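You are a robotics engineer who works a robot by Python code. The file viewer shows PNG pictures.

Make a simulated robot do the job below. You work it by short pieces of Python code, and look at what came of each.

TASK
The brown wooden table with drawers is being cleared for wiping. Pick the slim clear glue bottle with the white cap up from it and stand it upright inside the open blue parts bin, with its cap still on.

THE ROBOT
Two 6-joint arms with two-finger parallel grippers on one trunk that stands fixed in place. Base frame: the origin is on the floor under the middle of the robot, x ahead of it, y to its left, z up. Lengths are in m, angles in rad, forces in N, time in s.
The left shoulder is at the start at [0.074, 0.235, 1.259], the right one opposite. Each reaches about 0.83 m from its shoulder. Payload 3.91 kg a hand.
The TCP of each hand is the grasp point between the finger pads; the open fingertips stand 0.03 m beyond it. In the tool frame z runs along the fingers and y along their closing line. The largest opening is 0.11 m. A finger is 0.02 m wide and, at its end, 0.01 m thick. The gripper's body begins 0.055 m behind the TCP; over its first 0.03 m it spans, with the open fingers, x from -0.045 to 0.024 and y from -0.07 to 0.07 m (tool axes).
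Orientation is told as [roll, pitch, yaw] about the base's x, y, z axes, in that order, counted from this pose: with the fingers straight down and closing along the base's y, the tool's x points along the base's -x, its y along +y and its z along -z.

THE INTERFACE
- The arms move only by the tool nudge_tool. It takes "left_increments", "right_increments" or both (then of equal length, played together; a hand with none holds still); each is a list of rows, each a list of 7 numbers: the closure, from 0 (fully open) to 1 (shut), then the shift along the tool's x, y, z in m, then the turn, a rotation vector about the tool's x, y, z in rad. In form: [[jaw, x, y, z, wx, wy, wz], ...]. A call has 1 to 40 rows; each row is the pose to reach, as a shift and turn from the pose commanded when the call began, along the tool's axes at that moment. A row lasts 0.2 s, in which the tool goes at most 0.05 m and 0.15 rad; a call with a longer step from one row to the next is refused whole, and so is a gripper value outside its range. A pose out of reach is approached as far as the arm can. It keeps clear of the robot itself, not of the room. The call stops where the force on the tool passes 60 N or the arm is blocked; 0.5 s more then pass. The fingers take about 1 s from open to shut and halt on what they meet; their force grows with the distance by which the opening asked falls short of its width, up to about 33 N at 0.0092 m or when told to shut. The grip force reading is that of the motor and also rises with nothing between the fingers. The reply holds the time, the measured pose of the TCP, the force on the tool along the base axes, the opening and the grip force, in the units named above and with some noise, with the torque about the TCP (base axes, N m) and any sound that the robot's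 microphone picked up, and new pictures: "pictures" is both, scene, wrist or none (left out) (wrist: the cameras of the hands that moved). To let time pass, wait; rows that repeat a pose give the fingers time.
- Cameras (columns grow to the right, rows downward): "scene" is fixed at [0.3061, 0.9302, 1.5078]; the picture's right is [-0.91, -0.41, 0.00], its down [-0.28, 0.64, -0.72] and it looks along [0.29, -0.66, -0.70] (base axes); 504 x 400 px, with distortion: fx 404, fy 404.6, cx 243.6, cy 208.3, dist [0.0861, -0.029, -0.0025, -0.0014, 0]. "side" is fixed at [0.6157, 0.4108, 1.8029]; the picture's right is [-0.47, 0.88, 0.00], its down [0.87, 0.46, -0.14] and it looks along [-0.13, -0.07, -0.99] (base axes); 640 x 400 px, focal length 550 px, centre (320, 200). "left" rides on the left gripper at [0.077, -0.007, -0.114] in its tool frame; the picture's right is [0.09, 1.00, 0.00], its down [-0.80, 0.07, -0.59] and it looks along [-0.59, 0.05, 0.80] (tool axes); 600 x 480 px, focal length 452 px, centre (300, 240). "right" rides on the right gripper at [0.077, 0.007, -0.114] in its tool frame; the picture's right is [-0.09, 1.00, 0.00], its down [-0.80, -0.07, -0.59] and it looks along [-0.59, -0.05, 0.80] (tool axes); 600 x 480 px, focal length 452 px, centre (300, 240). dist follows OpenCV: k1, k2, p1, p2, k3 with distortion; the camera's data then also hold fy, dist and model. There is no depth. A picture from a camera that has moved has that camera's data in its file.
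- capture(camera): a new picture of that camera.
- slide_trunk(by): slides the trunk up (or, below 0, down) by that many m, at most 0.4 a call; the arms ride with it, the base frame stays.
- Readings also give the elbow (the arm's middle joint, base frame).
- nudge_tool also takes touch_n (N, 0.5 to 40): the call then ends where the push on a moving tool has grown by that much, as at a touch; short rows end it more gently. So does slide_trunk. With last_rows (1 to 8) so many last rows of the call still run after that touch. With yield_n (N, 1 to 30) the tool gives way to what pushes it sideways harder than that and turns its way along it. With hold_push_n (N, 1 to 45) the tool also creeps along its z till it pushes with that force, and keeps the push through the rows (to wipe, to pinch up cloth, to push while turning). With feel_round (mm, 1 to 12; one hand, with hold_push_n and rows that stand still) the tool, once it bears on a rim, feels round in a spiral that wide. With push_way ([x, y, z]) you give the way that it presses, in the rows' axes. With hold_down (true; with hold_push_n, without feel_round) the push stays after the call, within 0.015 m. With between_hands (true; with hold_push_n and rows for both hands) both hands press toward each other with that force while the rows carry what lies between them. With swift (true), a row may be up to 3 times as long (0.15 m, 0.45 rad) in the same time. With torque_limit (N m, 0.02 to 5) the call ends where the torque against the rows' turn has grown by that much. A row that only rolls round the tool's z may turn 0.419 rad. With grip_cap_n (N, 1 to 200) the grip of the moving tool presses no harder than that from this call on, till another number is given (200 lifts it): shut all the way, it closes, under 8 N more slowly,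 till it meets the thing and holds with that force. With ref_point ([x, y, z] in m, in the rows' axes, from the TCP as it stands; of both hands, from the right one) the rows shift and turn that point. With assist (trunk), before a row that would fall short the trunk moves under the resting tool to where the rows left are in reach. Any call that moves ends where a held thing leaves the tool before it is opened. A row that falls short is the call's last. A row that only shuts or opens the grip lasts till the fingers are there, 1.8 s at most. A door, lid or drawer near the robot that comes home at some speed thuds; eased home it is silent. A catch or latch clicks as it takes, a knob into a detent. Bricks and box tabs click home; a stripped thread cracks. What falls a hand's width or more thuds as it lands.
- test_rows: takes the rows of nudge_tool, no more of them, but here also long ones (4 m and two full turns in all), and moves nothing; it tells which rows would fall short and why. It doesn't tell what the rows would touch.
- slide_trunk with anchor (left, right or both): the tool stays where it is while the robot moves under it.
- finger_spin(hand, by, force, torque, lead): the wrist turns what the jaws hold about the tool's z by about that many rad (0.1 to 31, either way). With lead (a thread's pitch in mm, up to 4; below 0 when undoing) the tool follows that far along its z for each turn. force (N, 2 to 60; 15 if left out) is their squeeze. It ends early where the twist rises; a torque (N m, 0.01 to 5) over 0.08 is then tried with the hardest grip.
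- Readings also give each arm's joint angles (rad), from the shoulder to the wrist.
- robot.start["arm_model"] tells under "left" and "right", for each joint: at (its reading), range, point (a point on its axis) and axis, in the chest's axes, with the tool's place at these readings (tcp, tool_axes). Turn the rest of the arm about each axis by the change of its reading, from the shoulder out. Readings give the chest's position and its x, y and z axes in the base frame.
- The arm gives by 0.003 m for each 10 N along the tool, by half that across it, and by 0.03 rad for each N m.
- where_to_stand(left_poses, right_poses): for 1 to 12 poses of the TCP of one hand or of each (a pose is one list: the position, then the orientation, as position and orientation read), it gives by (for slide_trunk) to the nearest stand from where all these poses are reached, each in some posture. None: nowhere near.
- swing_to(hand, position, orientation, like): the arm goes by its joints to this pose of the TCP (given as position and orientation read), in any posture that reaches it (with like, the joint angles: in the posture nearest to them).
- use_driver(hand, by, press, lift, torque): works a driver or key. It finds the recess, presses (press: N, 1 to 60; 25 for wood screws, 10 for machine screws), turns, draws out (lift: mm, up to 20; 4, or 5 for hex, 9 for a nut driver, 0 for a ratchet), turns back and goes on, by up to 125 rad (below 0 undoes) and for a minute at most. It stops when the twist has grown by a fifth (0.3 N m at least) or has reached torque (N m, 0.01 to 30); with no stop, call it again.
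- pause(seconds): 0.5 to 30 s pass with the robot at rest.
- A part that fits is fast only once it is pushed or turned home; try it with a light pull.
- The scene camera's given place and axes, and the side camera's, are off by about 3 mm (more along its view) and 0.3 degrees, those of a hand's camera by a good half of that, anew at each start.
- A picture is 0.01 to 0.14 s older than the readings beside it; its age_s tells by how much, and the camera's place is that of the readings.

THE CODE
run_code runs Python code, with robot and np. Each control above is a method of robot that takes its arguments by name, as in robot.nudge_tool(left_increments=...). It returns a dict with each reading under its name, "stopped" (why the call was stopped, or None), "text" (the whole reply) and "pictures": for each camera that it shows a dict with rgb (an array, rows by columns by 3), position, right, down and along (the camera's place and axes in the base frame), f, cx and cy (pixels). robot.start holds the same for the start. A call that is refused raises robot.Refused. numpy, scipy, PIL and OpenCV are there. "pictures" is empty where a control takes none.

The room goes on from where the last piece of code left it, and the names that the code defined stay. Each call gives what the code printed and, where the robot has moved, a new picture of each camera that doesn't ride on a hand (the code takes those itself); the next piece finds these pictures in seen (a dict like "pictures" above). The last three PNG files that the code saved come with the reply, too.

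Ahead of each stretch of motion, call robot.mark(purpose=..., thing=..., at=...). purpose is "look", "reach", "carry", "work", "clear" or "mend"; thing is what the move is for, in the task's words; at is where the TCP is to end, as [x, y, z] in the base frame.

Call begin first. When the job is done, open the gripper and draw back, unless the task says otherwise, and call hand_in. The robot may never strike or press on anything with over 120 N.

Request:
begin()

```text
The code runs in /workdir/runs/start0.
time_s: 0.0
left_position: [0.3345, 0.4647, 1.0245]
left_orientation: [-0.001, 0.0, -0.001]
left_force: [0.0, 0.8, -0.1]
left_torque: [0.01, -0.01, 0.01]
left_grip_width: 0.11
left_grip_force: 0.0
left_joint angles: [-0.353, 1.805, 0.0, 2.149, 1.583, -1.15, 0.527]
left_elbow: [0.091, 0.5764, 1.336]
right_position: [0.6013, 0.0766, 1.0253]
right_orientation: [-0.001, 0.003, 0.0]
right_force: [0.5, -0.5, 0.6]
right_torque: [-0.04, 0.0, 0.03]
right_grip_width: 0.11
right_grip_force: 0.0
right_joint angles: [1.121, -0.363, 0.0, 0.939, -0.044, -1.998, 0.527]
right_elbow: [0.3626, -0.0642, 1.1169]
trunk travel left (down, up): [-0.753, 0.187]
chest position: [0.0055, 0.0038, 1.2578]
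chest axes: [[1.0, 0.0004, -0.0037], [-0.0004, 1.0, -0.0029], [0.0037, 0.0029, 1.0]]
at 0 s; pictures: scene, side
```

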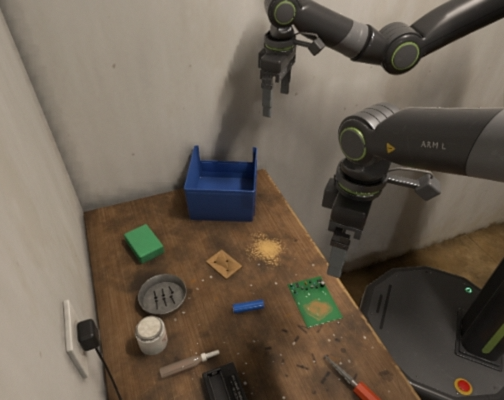

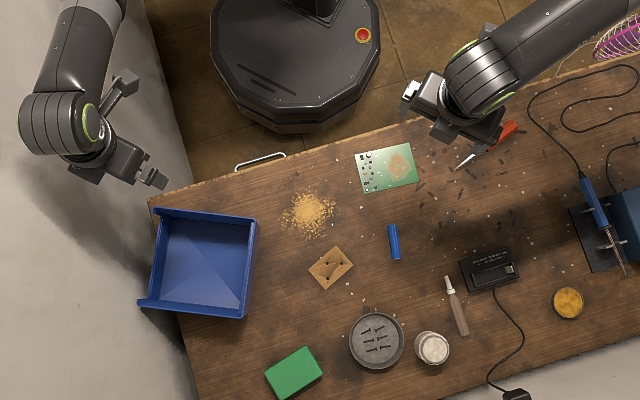

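```python
from PIL import Image
import cv2, json
st=robot.start
print({k:v for k,v in st.items() if k not in('pictures','text')})
for c,p in st['pictures'].items():
    print(c,{k:v for k,v in p.items() if k!='rgb'})
def save(rgb,name,box=None,s=2):
    im=Image.fromarray(np.asarray(rgb).astype(np.uint8))
    if box: im=im.crop(box)
    im=im.resize((int(im.width*s),int(im.height*s)),Image.BICUBIC)
    im.save(name)
P0=st['pictures']
save(P0['scene']['rgb'],'scene.png',s=2.5)
save(P0['side']['rgb'],'side.png',s=2.5)
r=robot.capture(camera='left')
print(r.keys())
PL0=r['pictures']['left']
save(PL0['rgb'],'left.png')
```

```text
{'stopped': None, 'time_s': 0.0, 'left_position': [0.3345, 0.4647, 1.0245], 'left_orientation': [-0.001, 0.0, -0.001], 'left_force': [0.0, 0.8, -0.1], 'left_torque': [0.01, -0.01, 0.01], 'left_grip_width': 0.11, 'left_grip_force': 0.0, 'left_joint angles': [-0.353, 1.805, 0.0, 2.149, 1.583, -1.15, 0.527], 'left_elbow': [0.091, 0.5764, 1.336], 'right_position': [0.6013, 0.0766, 1.0253], 'right_orientation': [-0.001, 0.003, 0.0], 'right_force': [0.5, -0.5, 0.6], 'right_torque': [-0.04, 0.0, 0.03], 'right_grip_width': 0.11, 'right_grip_force': 0.0, 'right_joint angles': [1.121, -0.363, 0.0, 0.939, -0.044, -1.998, 0.527], 'right_elbow': [0.3626, -0.0642, 1.1169], 'trunk travel left (down, up)': [-0.753, 0.187], 'chest position': [0.0055, 0.0038, 1.2578], 'chest axes': [[1.0, 0.0004, -0.0037], [-0.0004, 1.0, -0.0029], [0.0037, 0.0029, 1.0]], 'arm_model': {'left': {'at': [-0.35186, 1.80537, 0.0, 2.14763, 1.58249, -1.15052, 0.52779], 'range': [[-1.15192, 2.96706], [-0.40143, 2.56563], [0.0, 0.0], [0.03491, 2.51327], [-2.86234, 2.86234], [-2.00713, 2.00713], [-3.00197, 3.00197]], 'point': [[0.0754, 0.1614, 0.0009], [0.0694, 0.2311, 0.0021], [0.0688, 0.3331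, 0.0269], [0.086, 0.5729, 0.0782], [0.1696, 0.5477, 0.0409], [0.3257, 0.4574, -0.0391], [0.326, 0.4577, -0.0941]], 'axis': [[0.0009, -0.9682, -0.2502], [0.9399, 0.0862, -0.3303], [0.0, 0.0, 0.0], [-0.3413, 0.2199, -0.9139], [-0.7912, 0.4577, 0.4056], [-0.5034, -0.864, -0.007], [-0.0058, -0.0048, 1.0]], 'slides': [False, False, False, False, False, False, False], 'tcp': [0.3267, 0.4583, -0.2291], 'tool_axes': [[-1.0, -0.0003, -0.0058], [-0.0003, 1.0, 0.0048], [0.0058, 0.0048, -1.0]]}, 'right': {'at': [1.12102, -0.36373, 0.0, 0.93934, -0.04416, -1.9977, 0.52657], 'range': [[-1.15192, 2.96706], [-0.40143, 2.56563], [0.0, 0.0], [0.03491, 2.51327], [-2.86234, 2.86234], [-2.00713, 2.00713], [-3.00197, 3.00197]], 'point': [[0.0754, -0.1686, 0.0], [0.091, -0.2362, 0.0093], [0.1684, -0.1867, -0.0414], [0.3579, -0.0668, -0.1422], [0.4374, -0.0195, -0.1212], [0.592, 0.0705, -0.0382], [0.5924, 0.0707, -0.0932]], 'axis': [[-0.0009, -0.9696, 0.2446], [-0.4316, -0.2203, -0.8748], [0.0, 0.0, 0.0], [0.5188, -0.8539, -0.0409], [0.784, 0.4561, 0.4211], [0.5033, -0.8641, -0.0009], [0.0062, 0.0047, -1.0]], 'slides': [False, False, False, False, False, False, False], 'tcp': [0.5932, 0.0714, -0.2282], 'tool_axes': [[-1.0, -0.0007, -0.0062], [-0.0008, 1.0, 0.0047], [0.0062, 0.0047, -1.0]]}}}
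scene {'position': array([0.3061, 0.9302, 1.5078]), 'right': array([-0.9136, -0.4066,  0.    ]), 'down': array([-0.2829,  0.6356, -0.7183]), 'along': array([ 0.2921, -0.6562, -0.6958]), 'f': 404.0, 'cx': 243.6, 'cy': 208.3, 'fy': 404.6, 'dist': array([ 0.0861, -0.029 , -0.0025, -0.0014,  0.    ]), 'model': 'radial', 'age_s': 0.082}
right {'position': array([0.5238, 0.0859, 1.1387]), 'right': array([ 0.0859,  0.9963, -0.0025]), 'down': array([ 0.8016, -0.0676,  0.594 ]), 'along': array([ 0.5916, -0.053 , -0.8045]), 'f': 451.8, 'cx': 300.0, 'cy': 240.0, 'age_s': 0.088}
left {'position': array([0.2558, 0.4568, 1.139 ]), 'right': array([-0.0889,  0.9961, -0.0012]), 'down': array([0.8025, 0.0723, 0.5923]), 'along': array([ 0.59  ,  0.0517, -0.8058]), 'f': 451.8, 'cx': 300.0, 'cy': 240.0, 'age_s': 0.093}
side {'position': array([0.6157, 0.4108, 1.8029]), 'right': array([-0.4687,  0.8834,  0.    ]), 'down': array([ 0.8742,  0.4638, -0.1439]), 'along': array([-0.1271, -0.0674, -0.9896]), 'f': 549.5, 'cx': 320.0, 'cy': 200.0, 'age_s': 0.088}
dict_keys(['stopped', 'text', 'taken', 'pictures'])
at 0 s; pictures: scene.png, side.png, left.png
```

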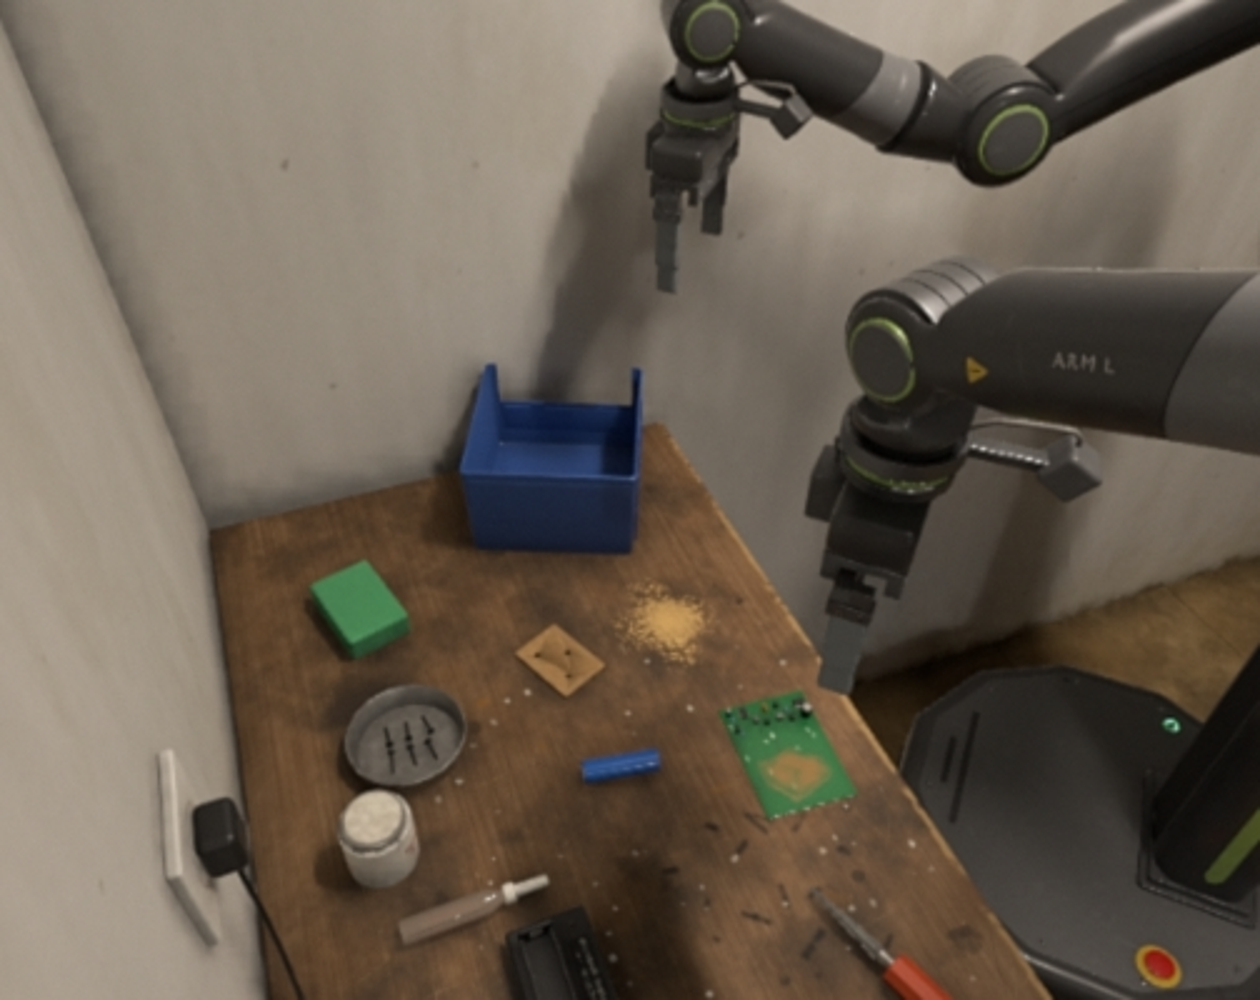

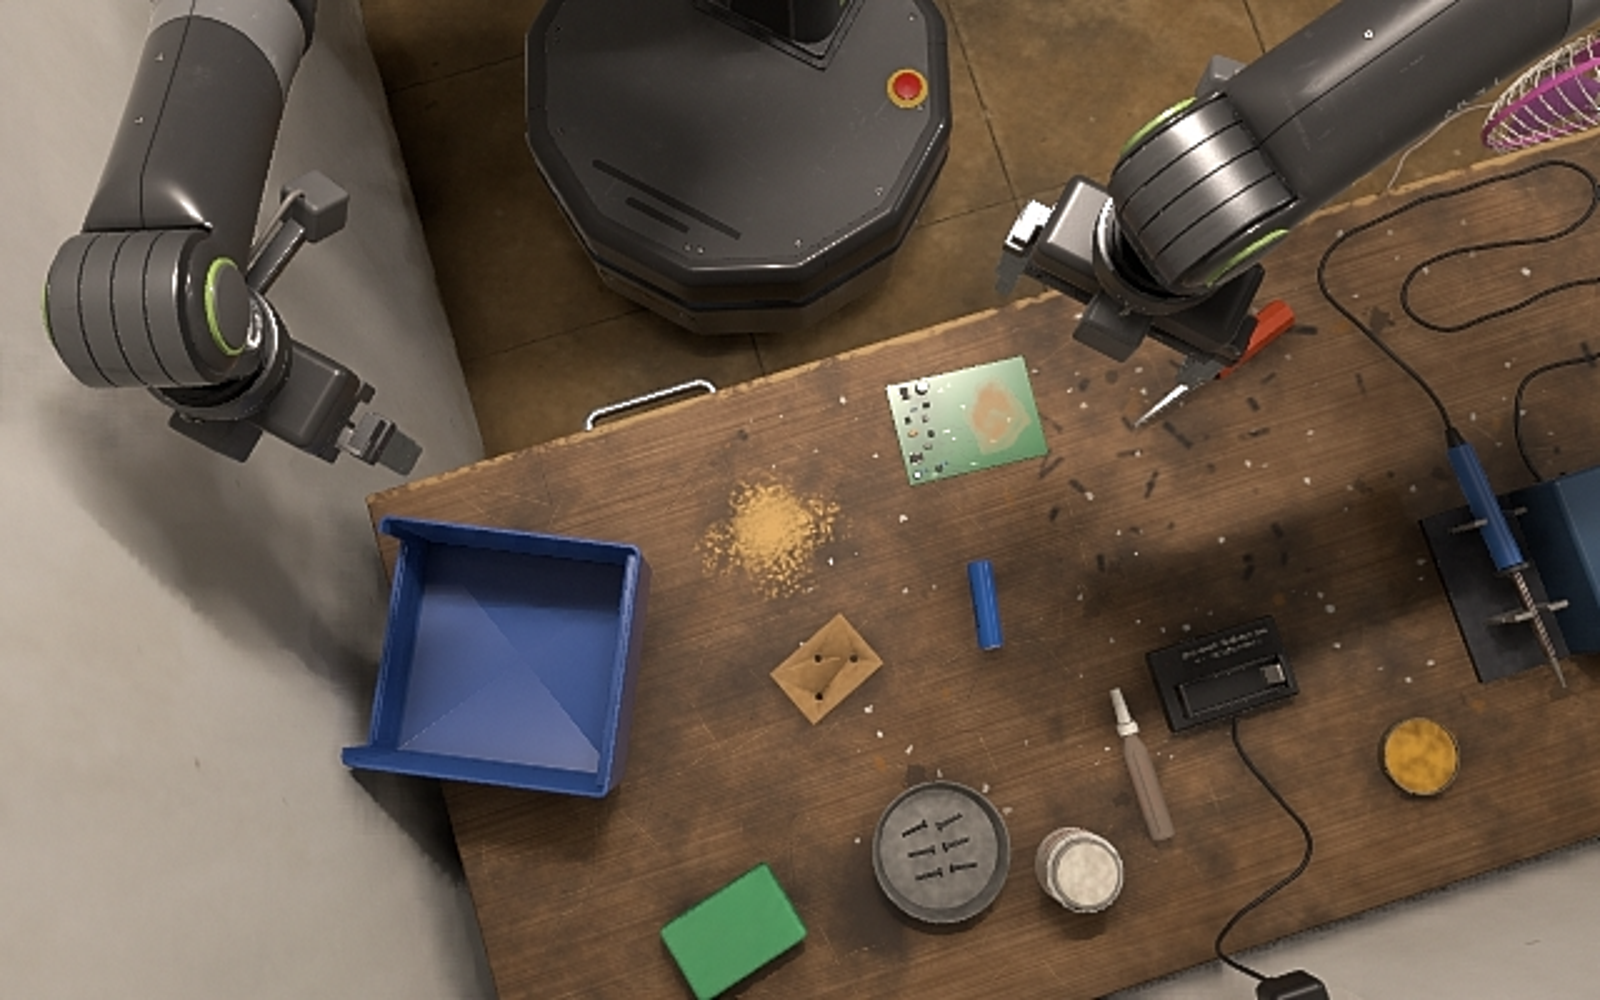

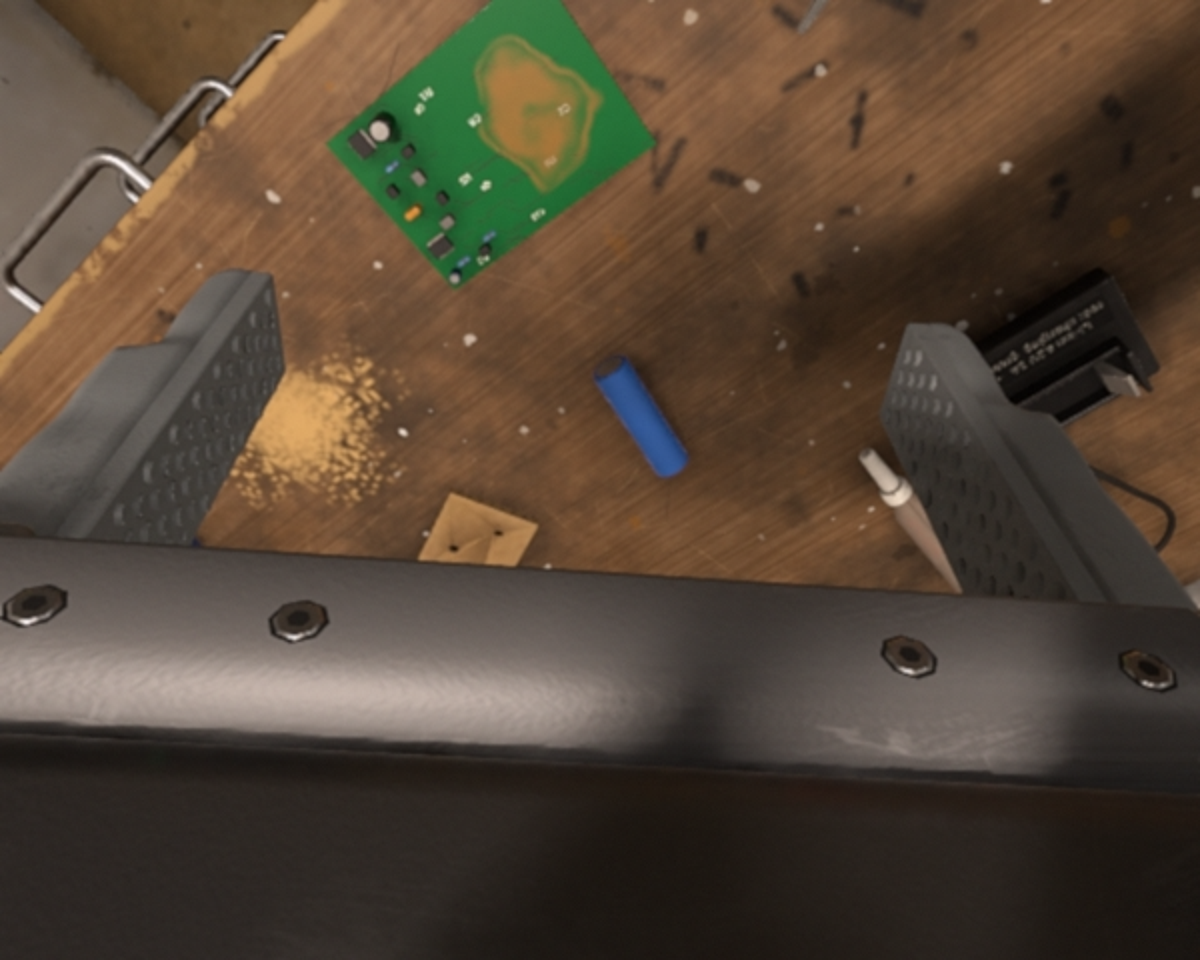

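```python
def avg(cam,n=6):
    ps=[robot.capture(camera=cam)['pictures'][cam] for _ in range(n)]
    p=dict(ps[-1]); p['rgb']=np.mean([q['rgb'].astype(float) for q in ps],0).round().astype(np.uint8); return p
A={c:avg(c) for c in ['scene','side','left','right']}
save(A['scene']['rgb'],'a.png',box=(130,300,250,400),s=10)
save(A['side']['rgb'],'b.png',box=(400,245,520,375),s=8)
save(A['right']['rgb'],'c.png')
```

```text
at 0 s; pictures: a.png, b.png, c.png
```

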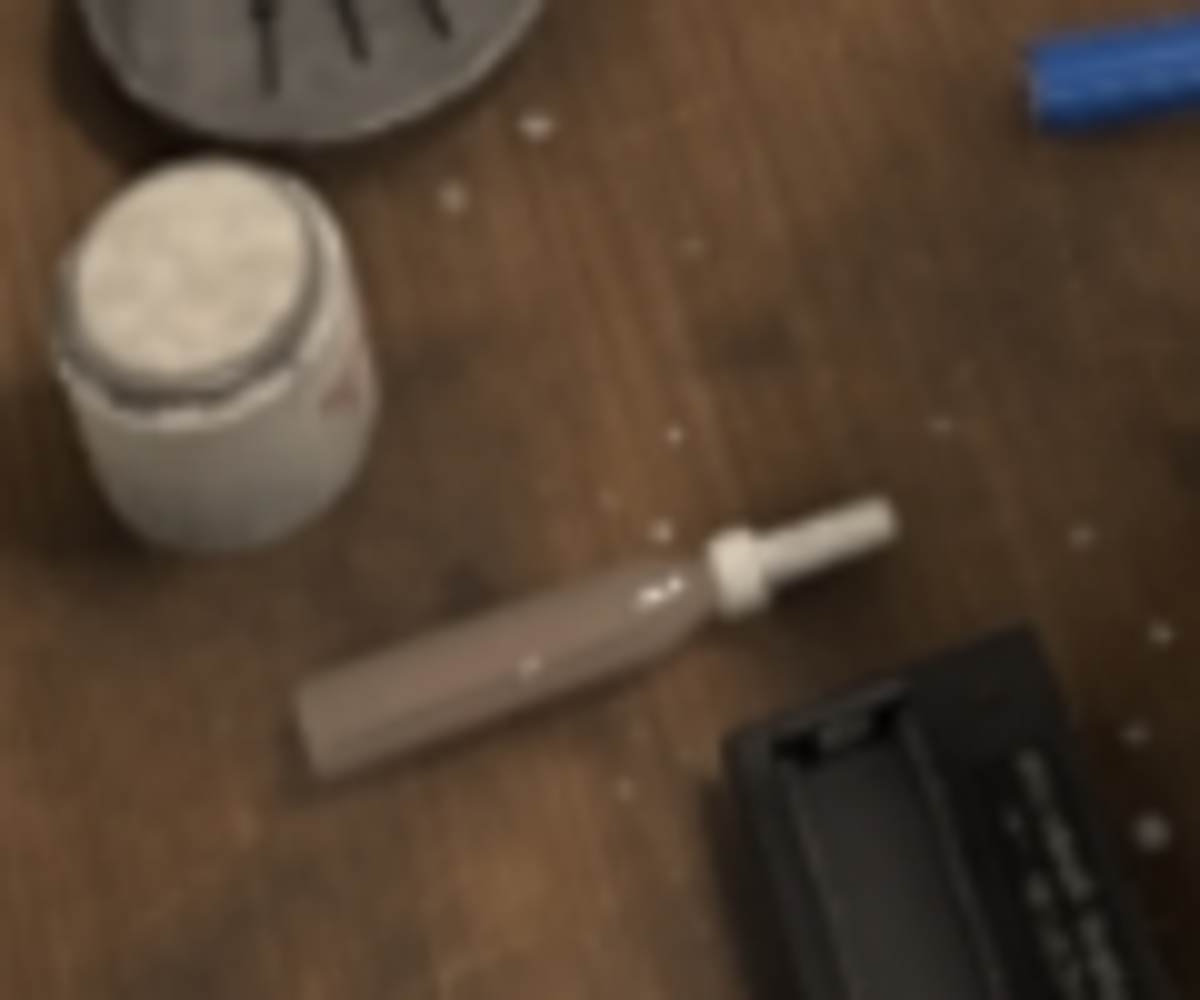

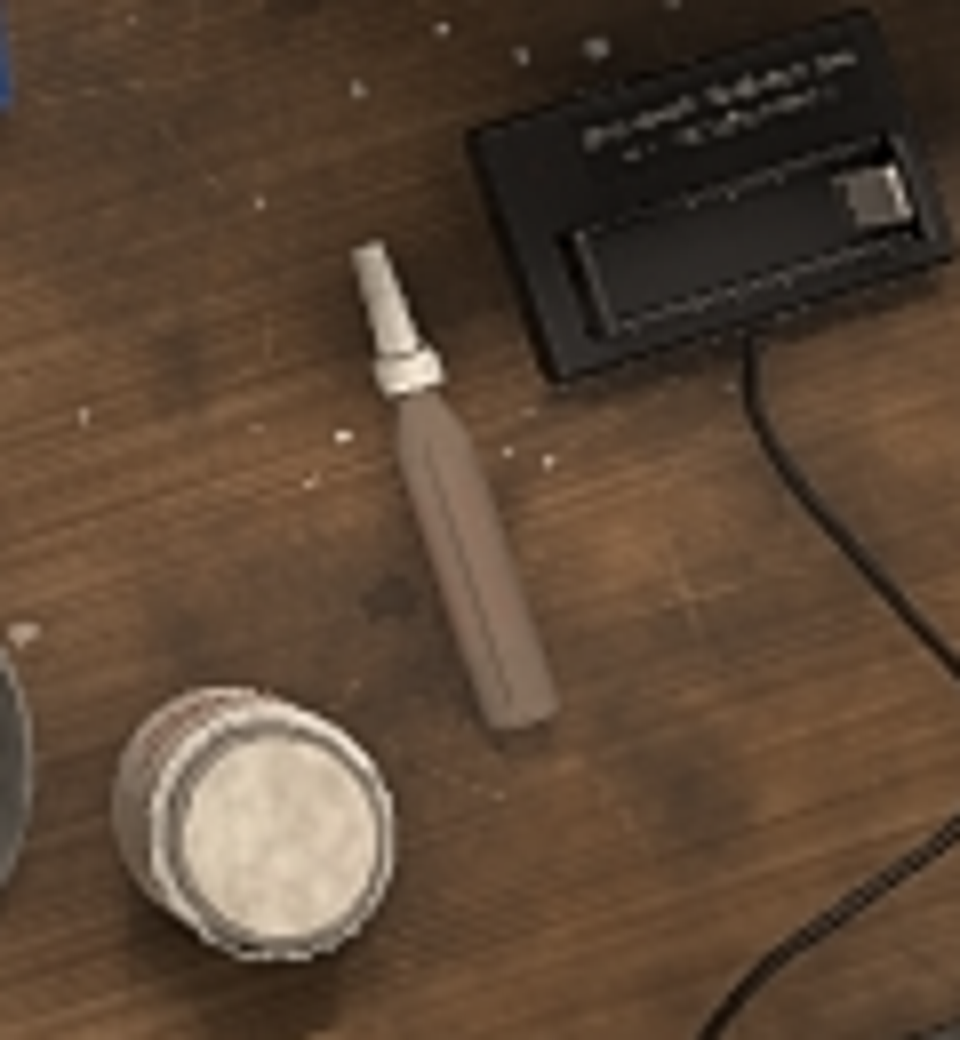

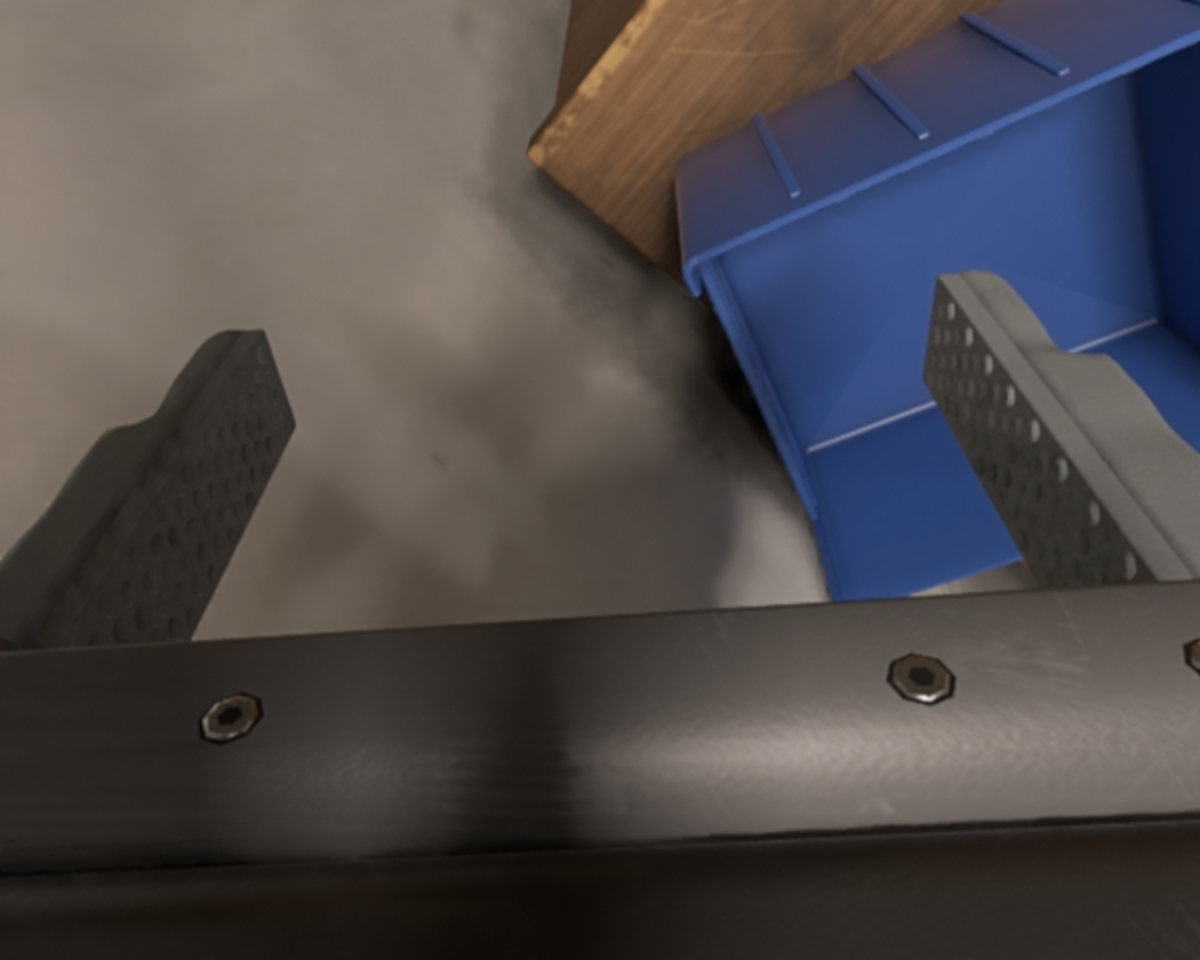

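```python
save(A['scene']['rgb'],'a.png',box=(170,135,290,235),s=10)
save(A['side']['rgb'],'b.png',box=(125,190,275,335),s=8)
save(A['left']['rgb'],'c.png',box=(380,190,520,310),s=8)
```

```text
at 0 s; pictures: a.png, b.png, c.png
```

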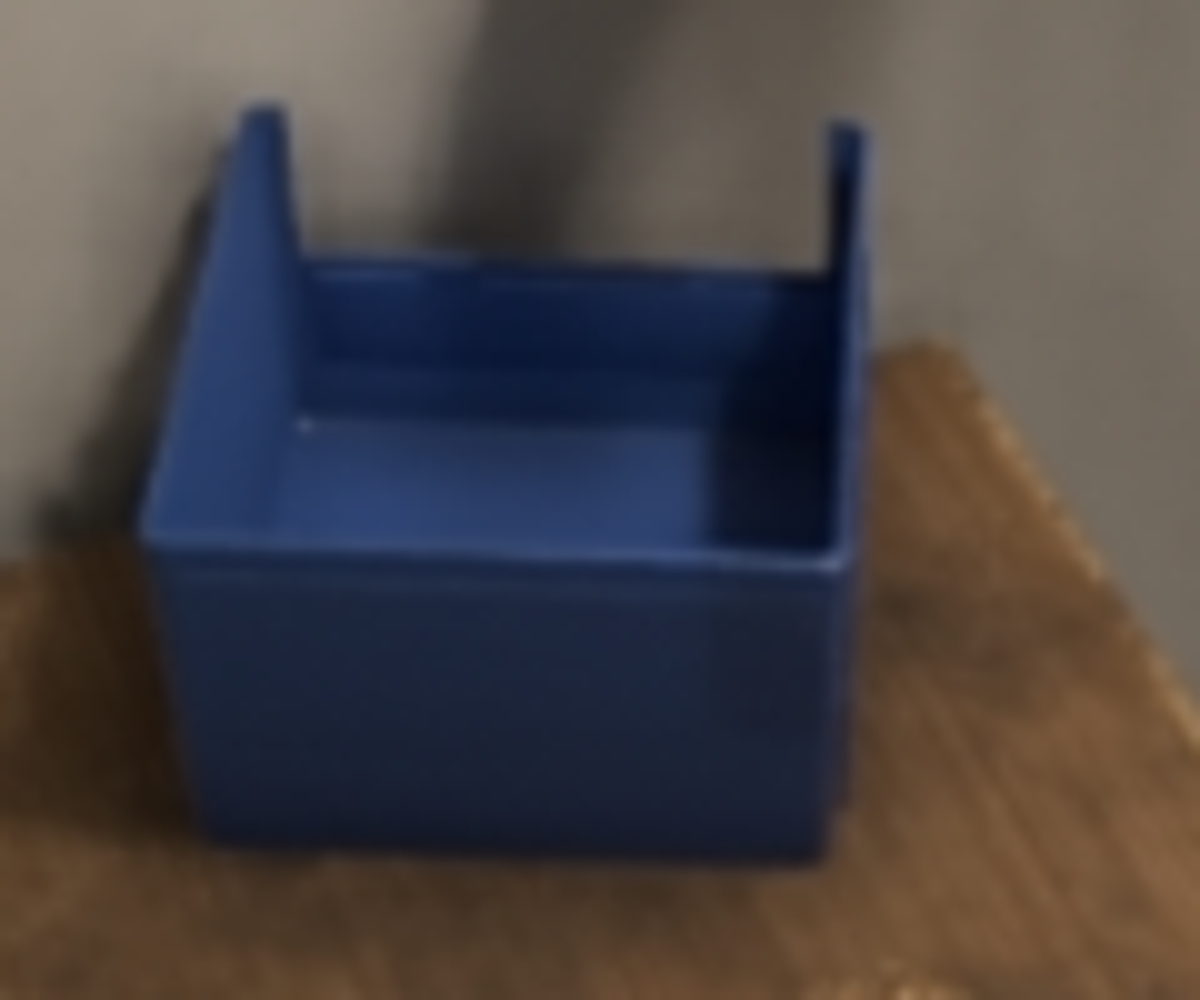

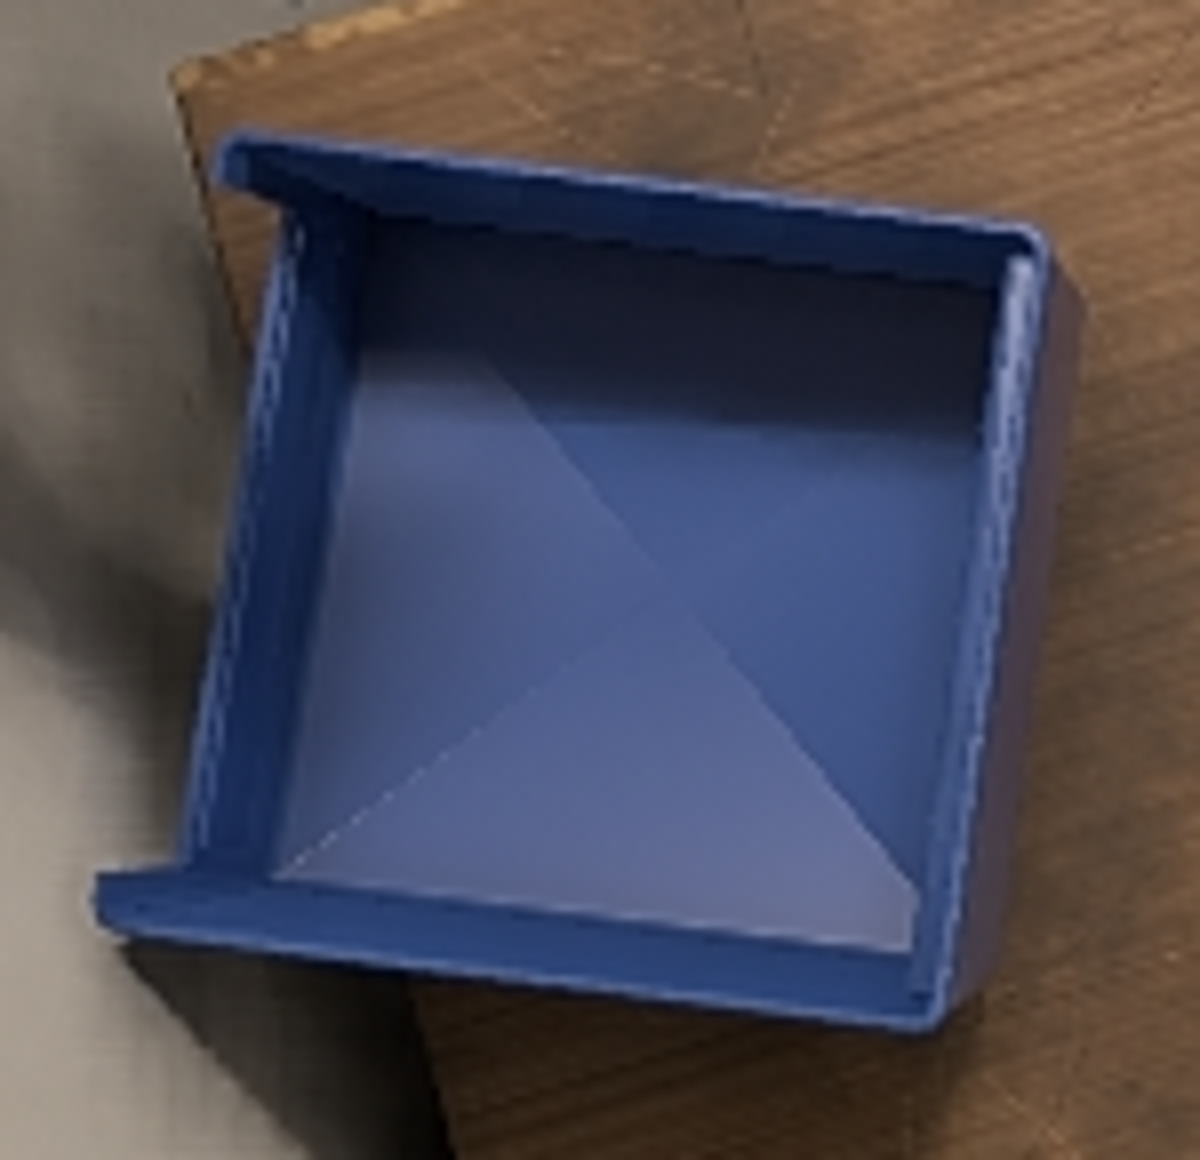

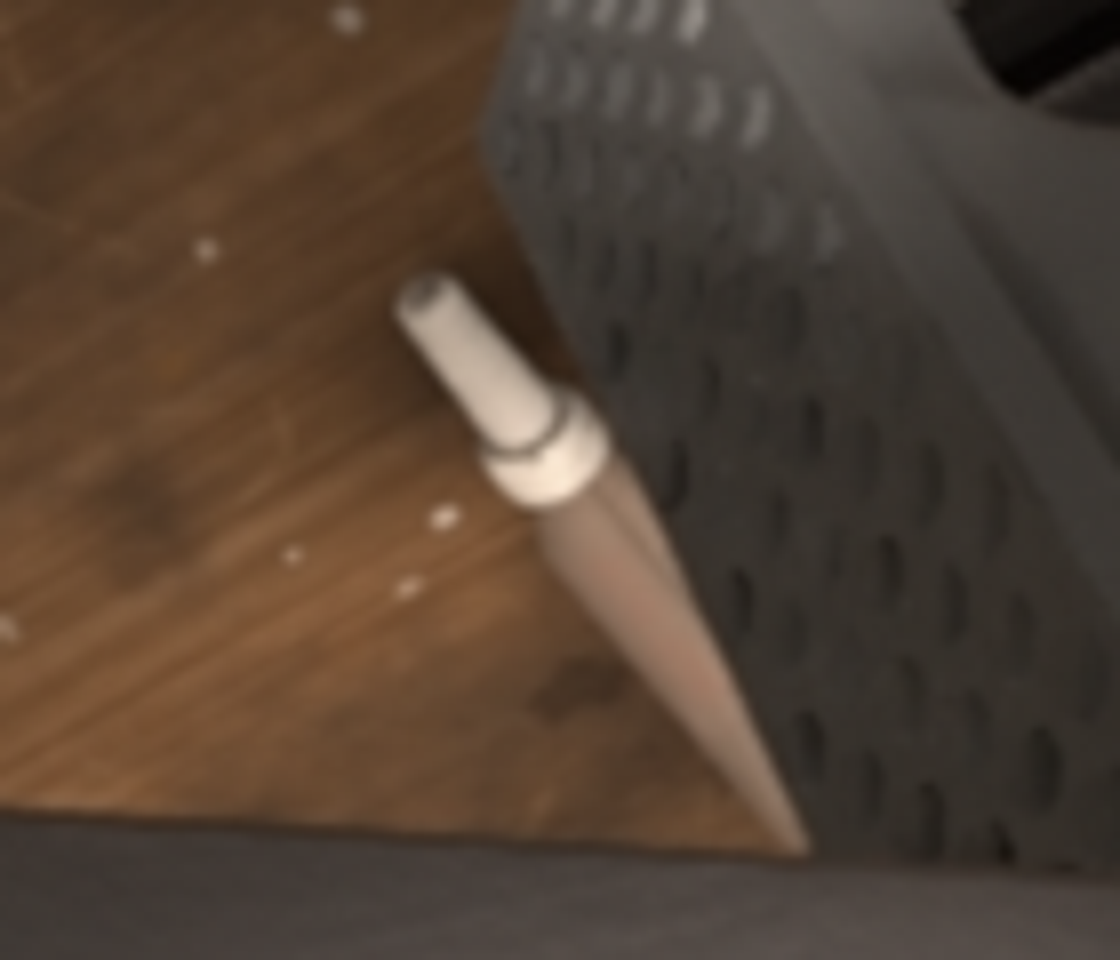

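```python
np.set_printoptions(precision=4,suppress=True,linewidth=160)
def ray(p,uv):
    u,v=uv
    if 'dist' in p:
        K=np.array([[p['f'],0,p['cx']],[0,p['fy'],p['cy']],[0,0,1]])
        x,y=cv2.undistortPoints(np.array([[[u,v]]],float),K,np.array(p['dist'])).ravel()
    else: x,y=(u-p['cx'])/p['f'],(v-p['cy'])/p['f']
    d=x*p['right']+y*p['down']+p['along']; return np.array(p['position']),d/np.linalg.norm(d)
def proj(p,X):
    X=np.atleast_2d(X)-p['position']; c=np.c_[X@p['right'],X@p['down'],X@p['along']]
    K=np.array([[p['f'],0,p['cx']],[0,p.get('fy',p['f']),p['cy']],[0,0,1]])
    return cv2.projectPoints(c,np.zeros(3),np.zeros(3),K,np.array(p.get('dist',np.zeros(5))))[0].reshape(-1,2)
def tri(*obs):
    M=np.zeros((3,3));b=np.zeros(3);rs=[ray(p,uv) for p,uv in obs]
    for o,d in rs:
        Q=np.eye(3)-np.outer(d,d);M+=Q;b+=Q@o
    X=np.linalg.solve(M,b)
    return X,np.array([np.linalg.norm(np.cross(X-o,d)) for o,d in rs])
def onz(p,uv,z):
    o,d=ray(p,uv); return o+d*(z-o[2])/d[2]
def cr(x0,y0,s): return lambda u,v:(x0+u/s,y0+v/s)
S,D,L,Rr=A['scene'],A['side'],A['left'],A['right']
s1=cr(130,300,10); d1=cr(400,245,8); l1=cr(380,190,8); s2=cr(170,135,10); d2=cr(125,190,8); h=cr(0,0,2); f25=cr(0,0,2.5)
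print('tip',tri((S,s1(890,517)),(D,d1(367,245)),(L,l1(422,293))))
print('collar',tri((S,s1(738,571)),(D,d1(409,371)),(L,l1(547,445))))
print('base',tri((S,s1(310,735)),(D,d1(525,718))))
print('speck1',tri((S,s1(662,530)),(D,d1(344,436)),(L,l1(445,517))))
print('speck2',tri((S,s1(675,434)),(D,d1(84,416))))
print('speck3',tri((S,s1(942,425)),(D,d1(260,203)),(L,l1(206,249))))
print('speck4',tri((S,s1(1081,536)),(D,d1(358,89)),(L,l1(347,19))))
print('table corner',tri((S,s2(945,338)),(D,d2(172,72)),(Rr,h(530,153))))
print('bin near-left top',tri((S,s2(843,565)),(D,d2(1042,228))))
print('bin far-left top',tri((S,s2(145,540)),(D,d2(938,1026))))
print('bin near-right top',tri((S,s2(862,125)),(D,d2(226,135)),(Rr,h(688,262))))
print('bin far-right top',tri((S,s2(250,105)),(D,d2(95,922))))
print('bin near-left bot',tri((S,s2(825,862)),(D,d2(1088,305))))
print('bin far-left bot',tri((S,s2(205,845)),(D,d2(995,980))))
print('bin floor far-right',tri((S,s2(303,425)),(D,d2(275,878)),(Rr,h(808,450))))
print('jar top',tri((S,s1(192,268)),(D,d1(280,835))))
print('charger corner',tri((S,s1(728,738)),(D,d1(555,383))),tri((S,s1(1030,625)),(D,d1(468,135))))
print('pcb',tri((S,f25(773,817)),(D,f25(1048,453)),(L,h(655,143))))
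```

```text
tip (array([0.499 , 0.6125, 0.7686]), array([0.0004, 0.002 , 0.0017]))
collar (array([0.5203, 0.6339, 0.7694]), array([0.0005, 0.0017, 0.0013]))
base (array([0.5777, 0.6926, 0.7709]), array([0.001, 0.001]))
speck1 (array([0.5402, 0.6288, 0.7598]), array([0.0006, 0.0021, 0.0017]))
speck2 (array([0.5636, 0.5852, 0.7045]), array([0.0023, 0.0023]))
speck3 (array([0.5007, 0.5875, 0.7594]), array([0.0004, 0.0022, 0.0019]))
speck4 (array([0.4661, 0.5967, 0.7592]), array([0.0002, 0.0017, 0.0016]))
table corner (array([0.6342, 0.0451, 0.7581]), array([0.0017, 0.0021, 0.0014]))
bin near-left top (array([0.5753, 0.2639, 0.8676]), array([0.0005, 0.0005]))
bin far-left top (array([0.7311, 0.3253, 0.8689]), array([0.0014, 0.0014]))
bin near-right top (array([0.639 , 0.1018, 0.8704]), array([0.0011, 0.0016, 0.0011]))
bin far-right top (array([0.7948, 0.1589, 0.8679]), array([0.0018, 0.0018]))
bin near-left bot (array([0.58  , 0.2654, 0.7653]), array([0.0027, 0.0027]))
bin far-left bot (array([0.7284, 0.322 , 0.7629]), array([0.002, 0.002]))
bin floor far-right (array([0.7856, 0.1652, 0.7666]), array([0.0036, 0.0021, 0.0019]))
jar top (array([0.627 , 0.6431, 0.8199]), array([0.0007, 0.0007]))
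charger corner (array([0.5065, 0.6646, 0.7756]), array([0.0012, 0.0012])) (array([0.465 , 0.6227, 0.774 ]), array([0.0006, 0.0006]))
pcb (array([0.3594, 0.4894, 0.7639]), array([0.0021, 0.0023, 0.0015]))
at 0 s; pictures: none, as the robot has not moved
```

```python
ZT=0.7595
print('back corner',onz(S,f25(210,532),ZT),'wall pts',onz(S,f25(268,998),ZT),onz(D,f25(1100,998),ZT),onz(D,f25(1598,838),ZT),onz(D,f25(497,998),ZT))
print('front edge',onz(D,f25(1000,308),ZT),onz(D,f25(1598,130),ZT))
# top-down rectified map
xs=np.arange(0.1,1.1,0.001);ys=np.arange(1.1,-0.1,-0.001)
X,Y=np.meshgrid(xs[::-1],ys,indexing='ij')
uv=proj(D,np.c_[X.ravel(),Y.ravel(),np.full(X.size,ZT)]).reshape(*X.shape,2).astype(np.float32)-0.5
M=cv2.remap(D['rgb'],uv[...,0],uv[...,1],cv2.INTER_CUBIC)
for x in np.arange(0.2,1.1,0.1):
    r_=int((1.099-x)*1000);cv2.line(M,(0,r_),(1200,r_),(255,255,0),1);cv2.putText(M,'x%.1f'%x,(0,r_-3),0,0.5,(255,255,255))
for y in np.arange(0,1.1,0.1):
    c_=int((1.1-y)*1000);cv2.line(M,(c_,0),(c_,1000),(255,255,0),1);cv2.putText(M,'y%.1f'%y,(c_,15),0,0.5,(255,255,255))
save(M,'map.png',s=1)
save(S['rgb'],'a.png',box=(300,90,460,290),s=6)
save(D['rgb'],'b.png',box=(0,50,190,210),s=6)
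```

```text
back corner [0.9915 0.4087 0.7595] wall pts [0.6429 0.7637 0.7595] [0.7033 0.7049 0.7595] [0.4281 0.9807 0.7595] [0.9093 0.3165 0.7595]
front edge [0.274  0.4069 0.7595] [-0.0809  0.7629  0.7595]
at 0 s; pictures: map.png, a.png, b.png
```

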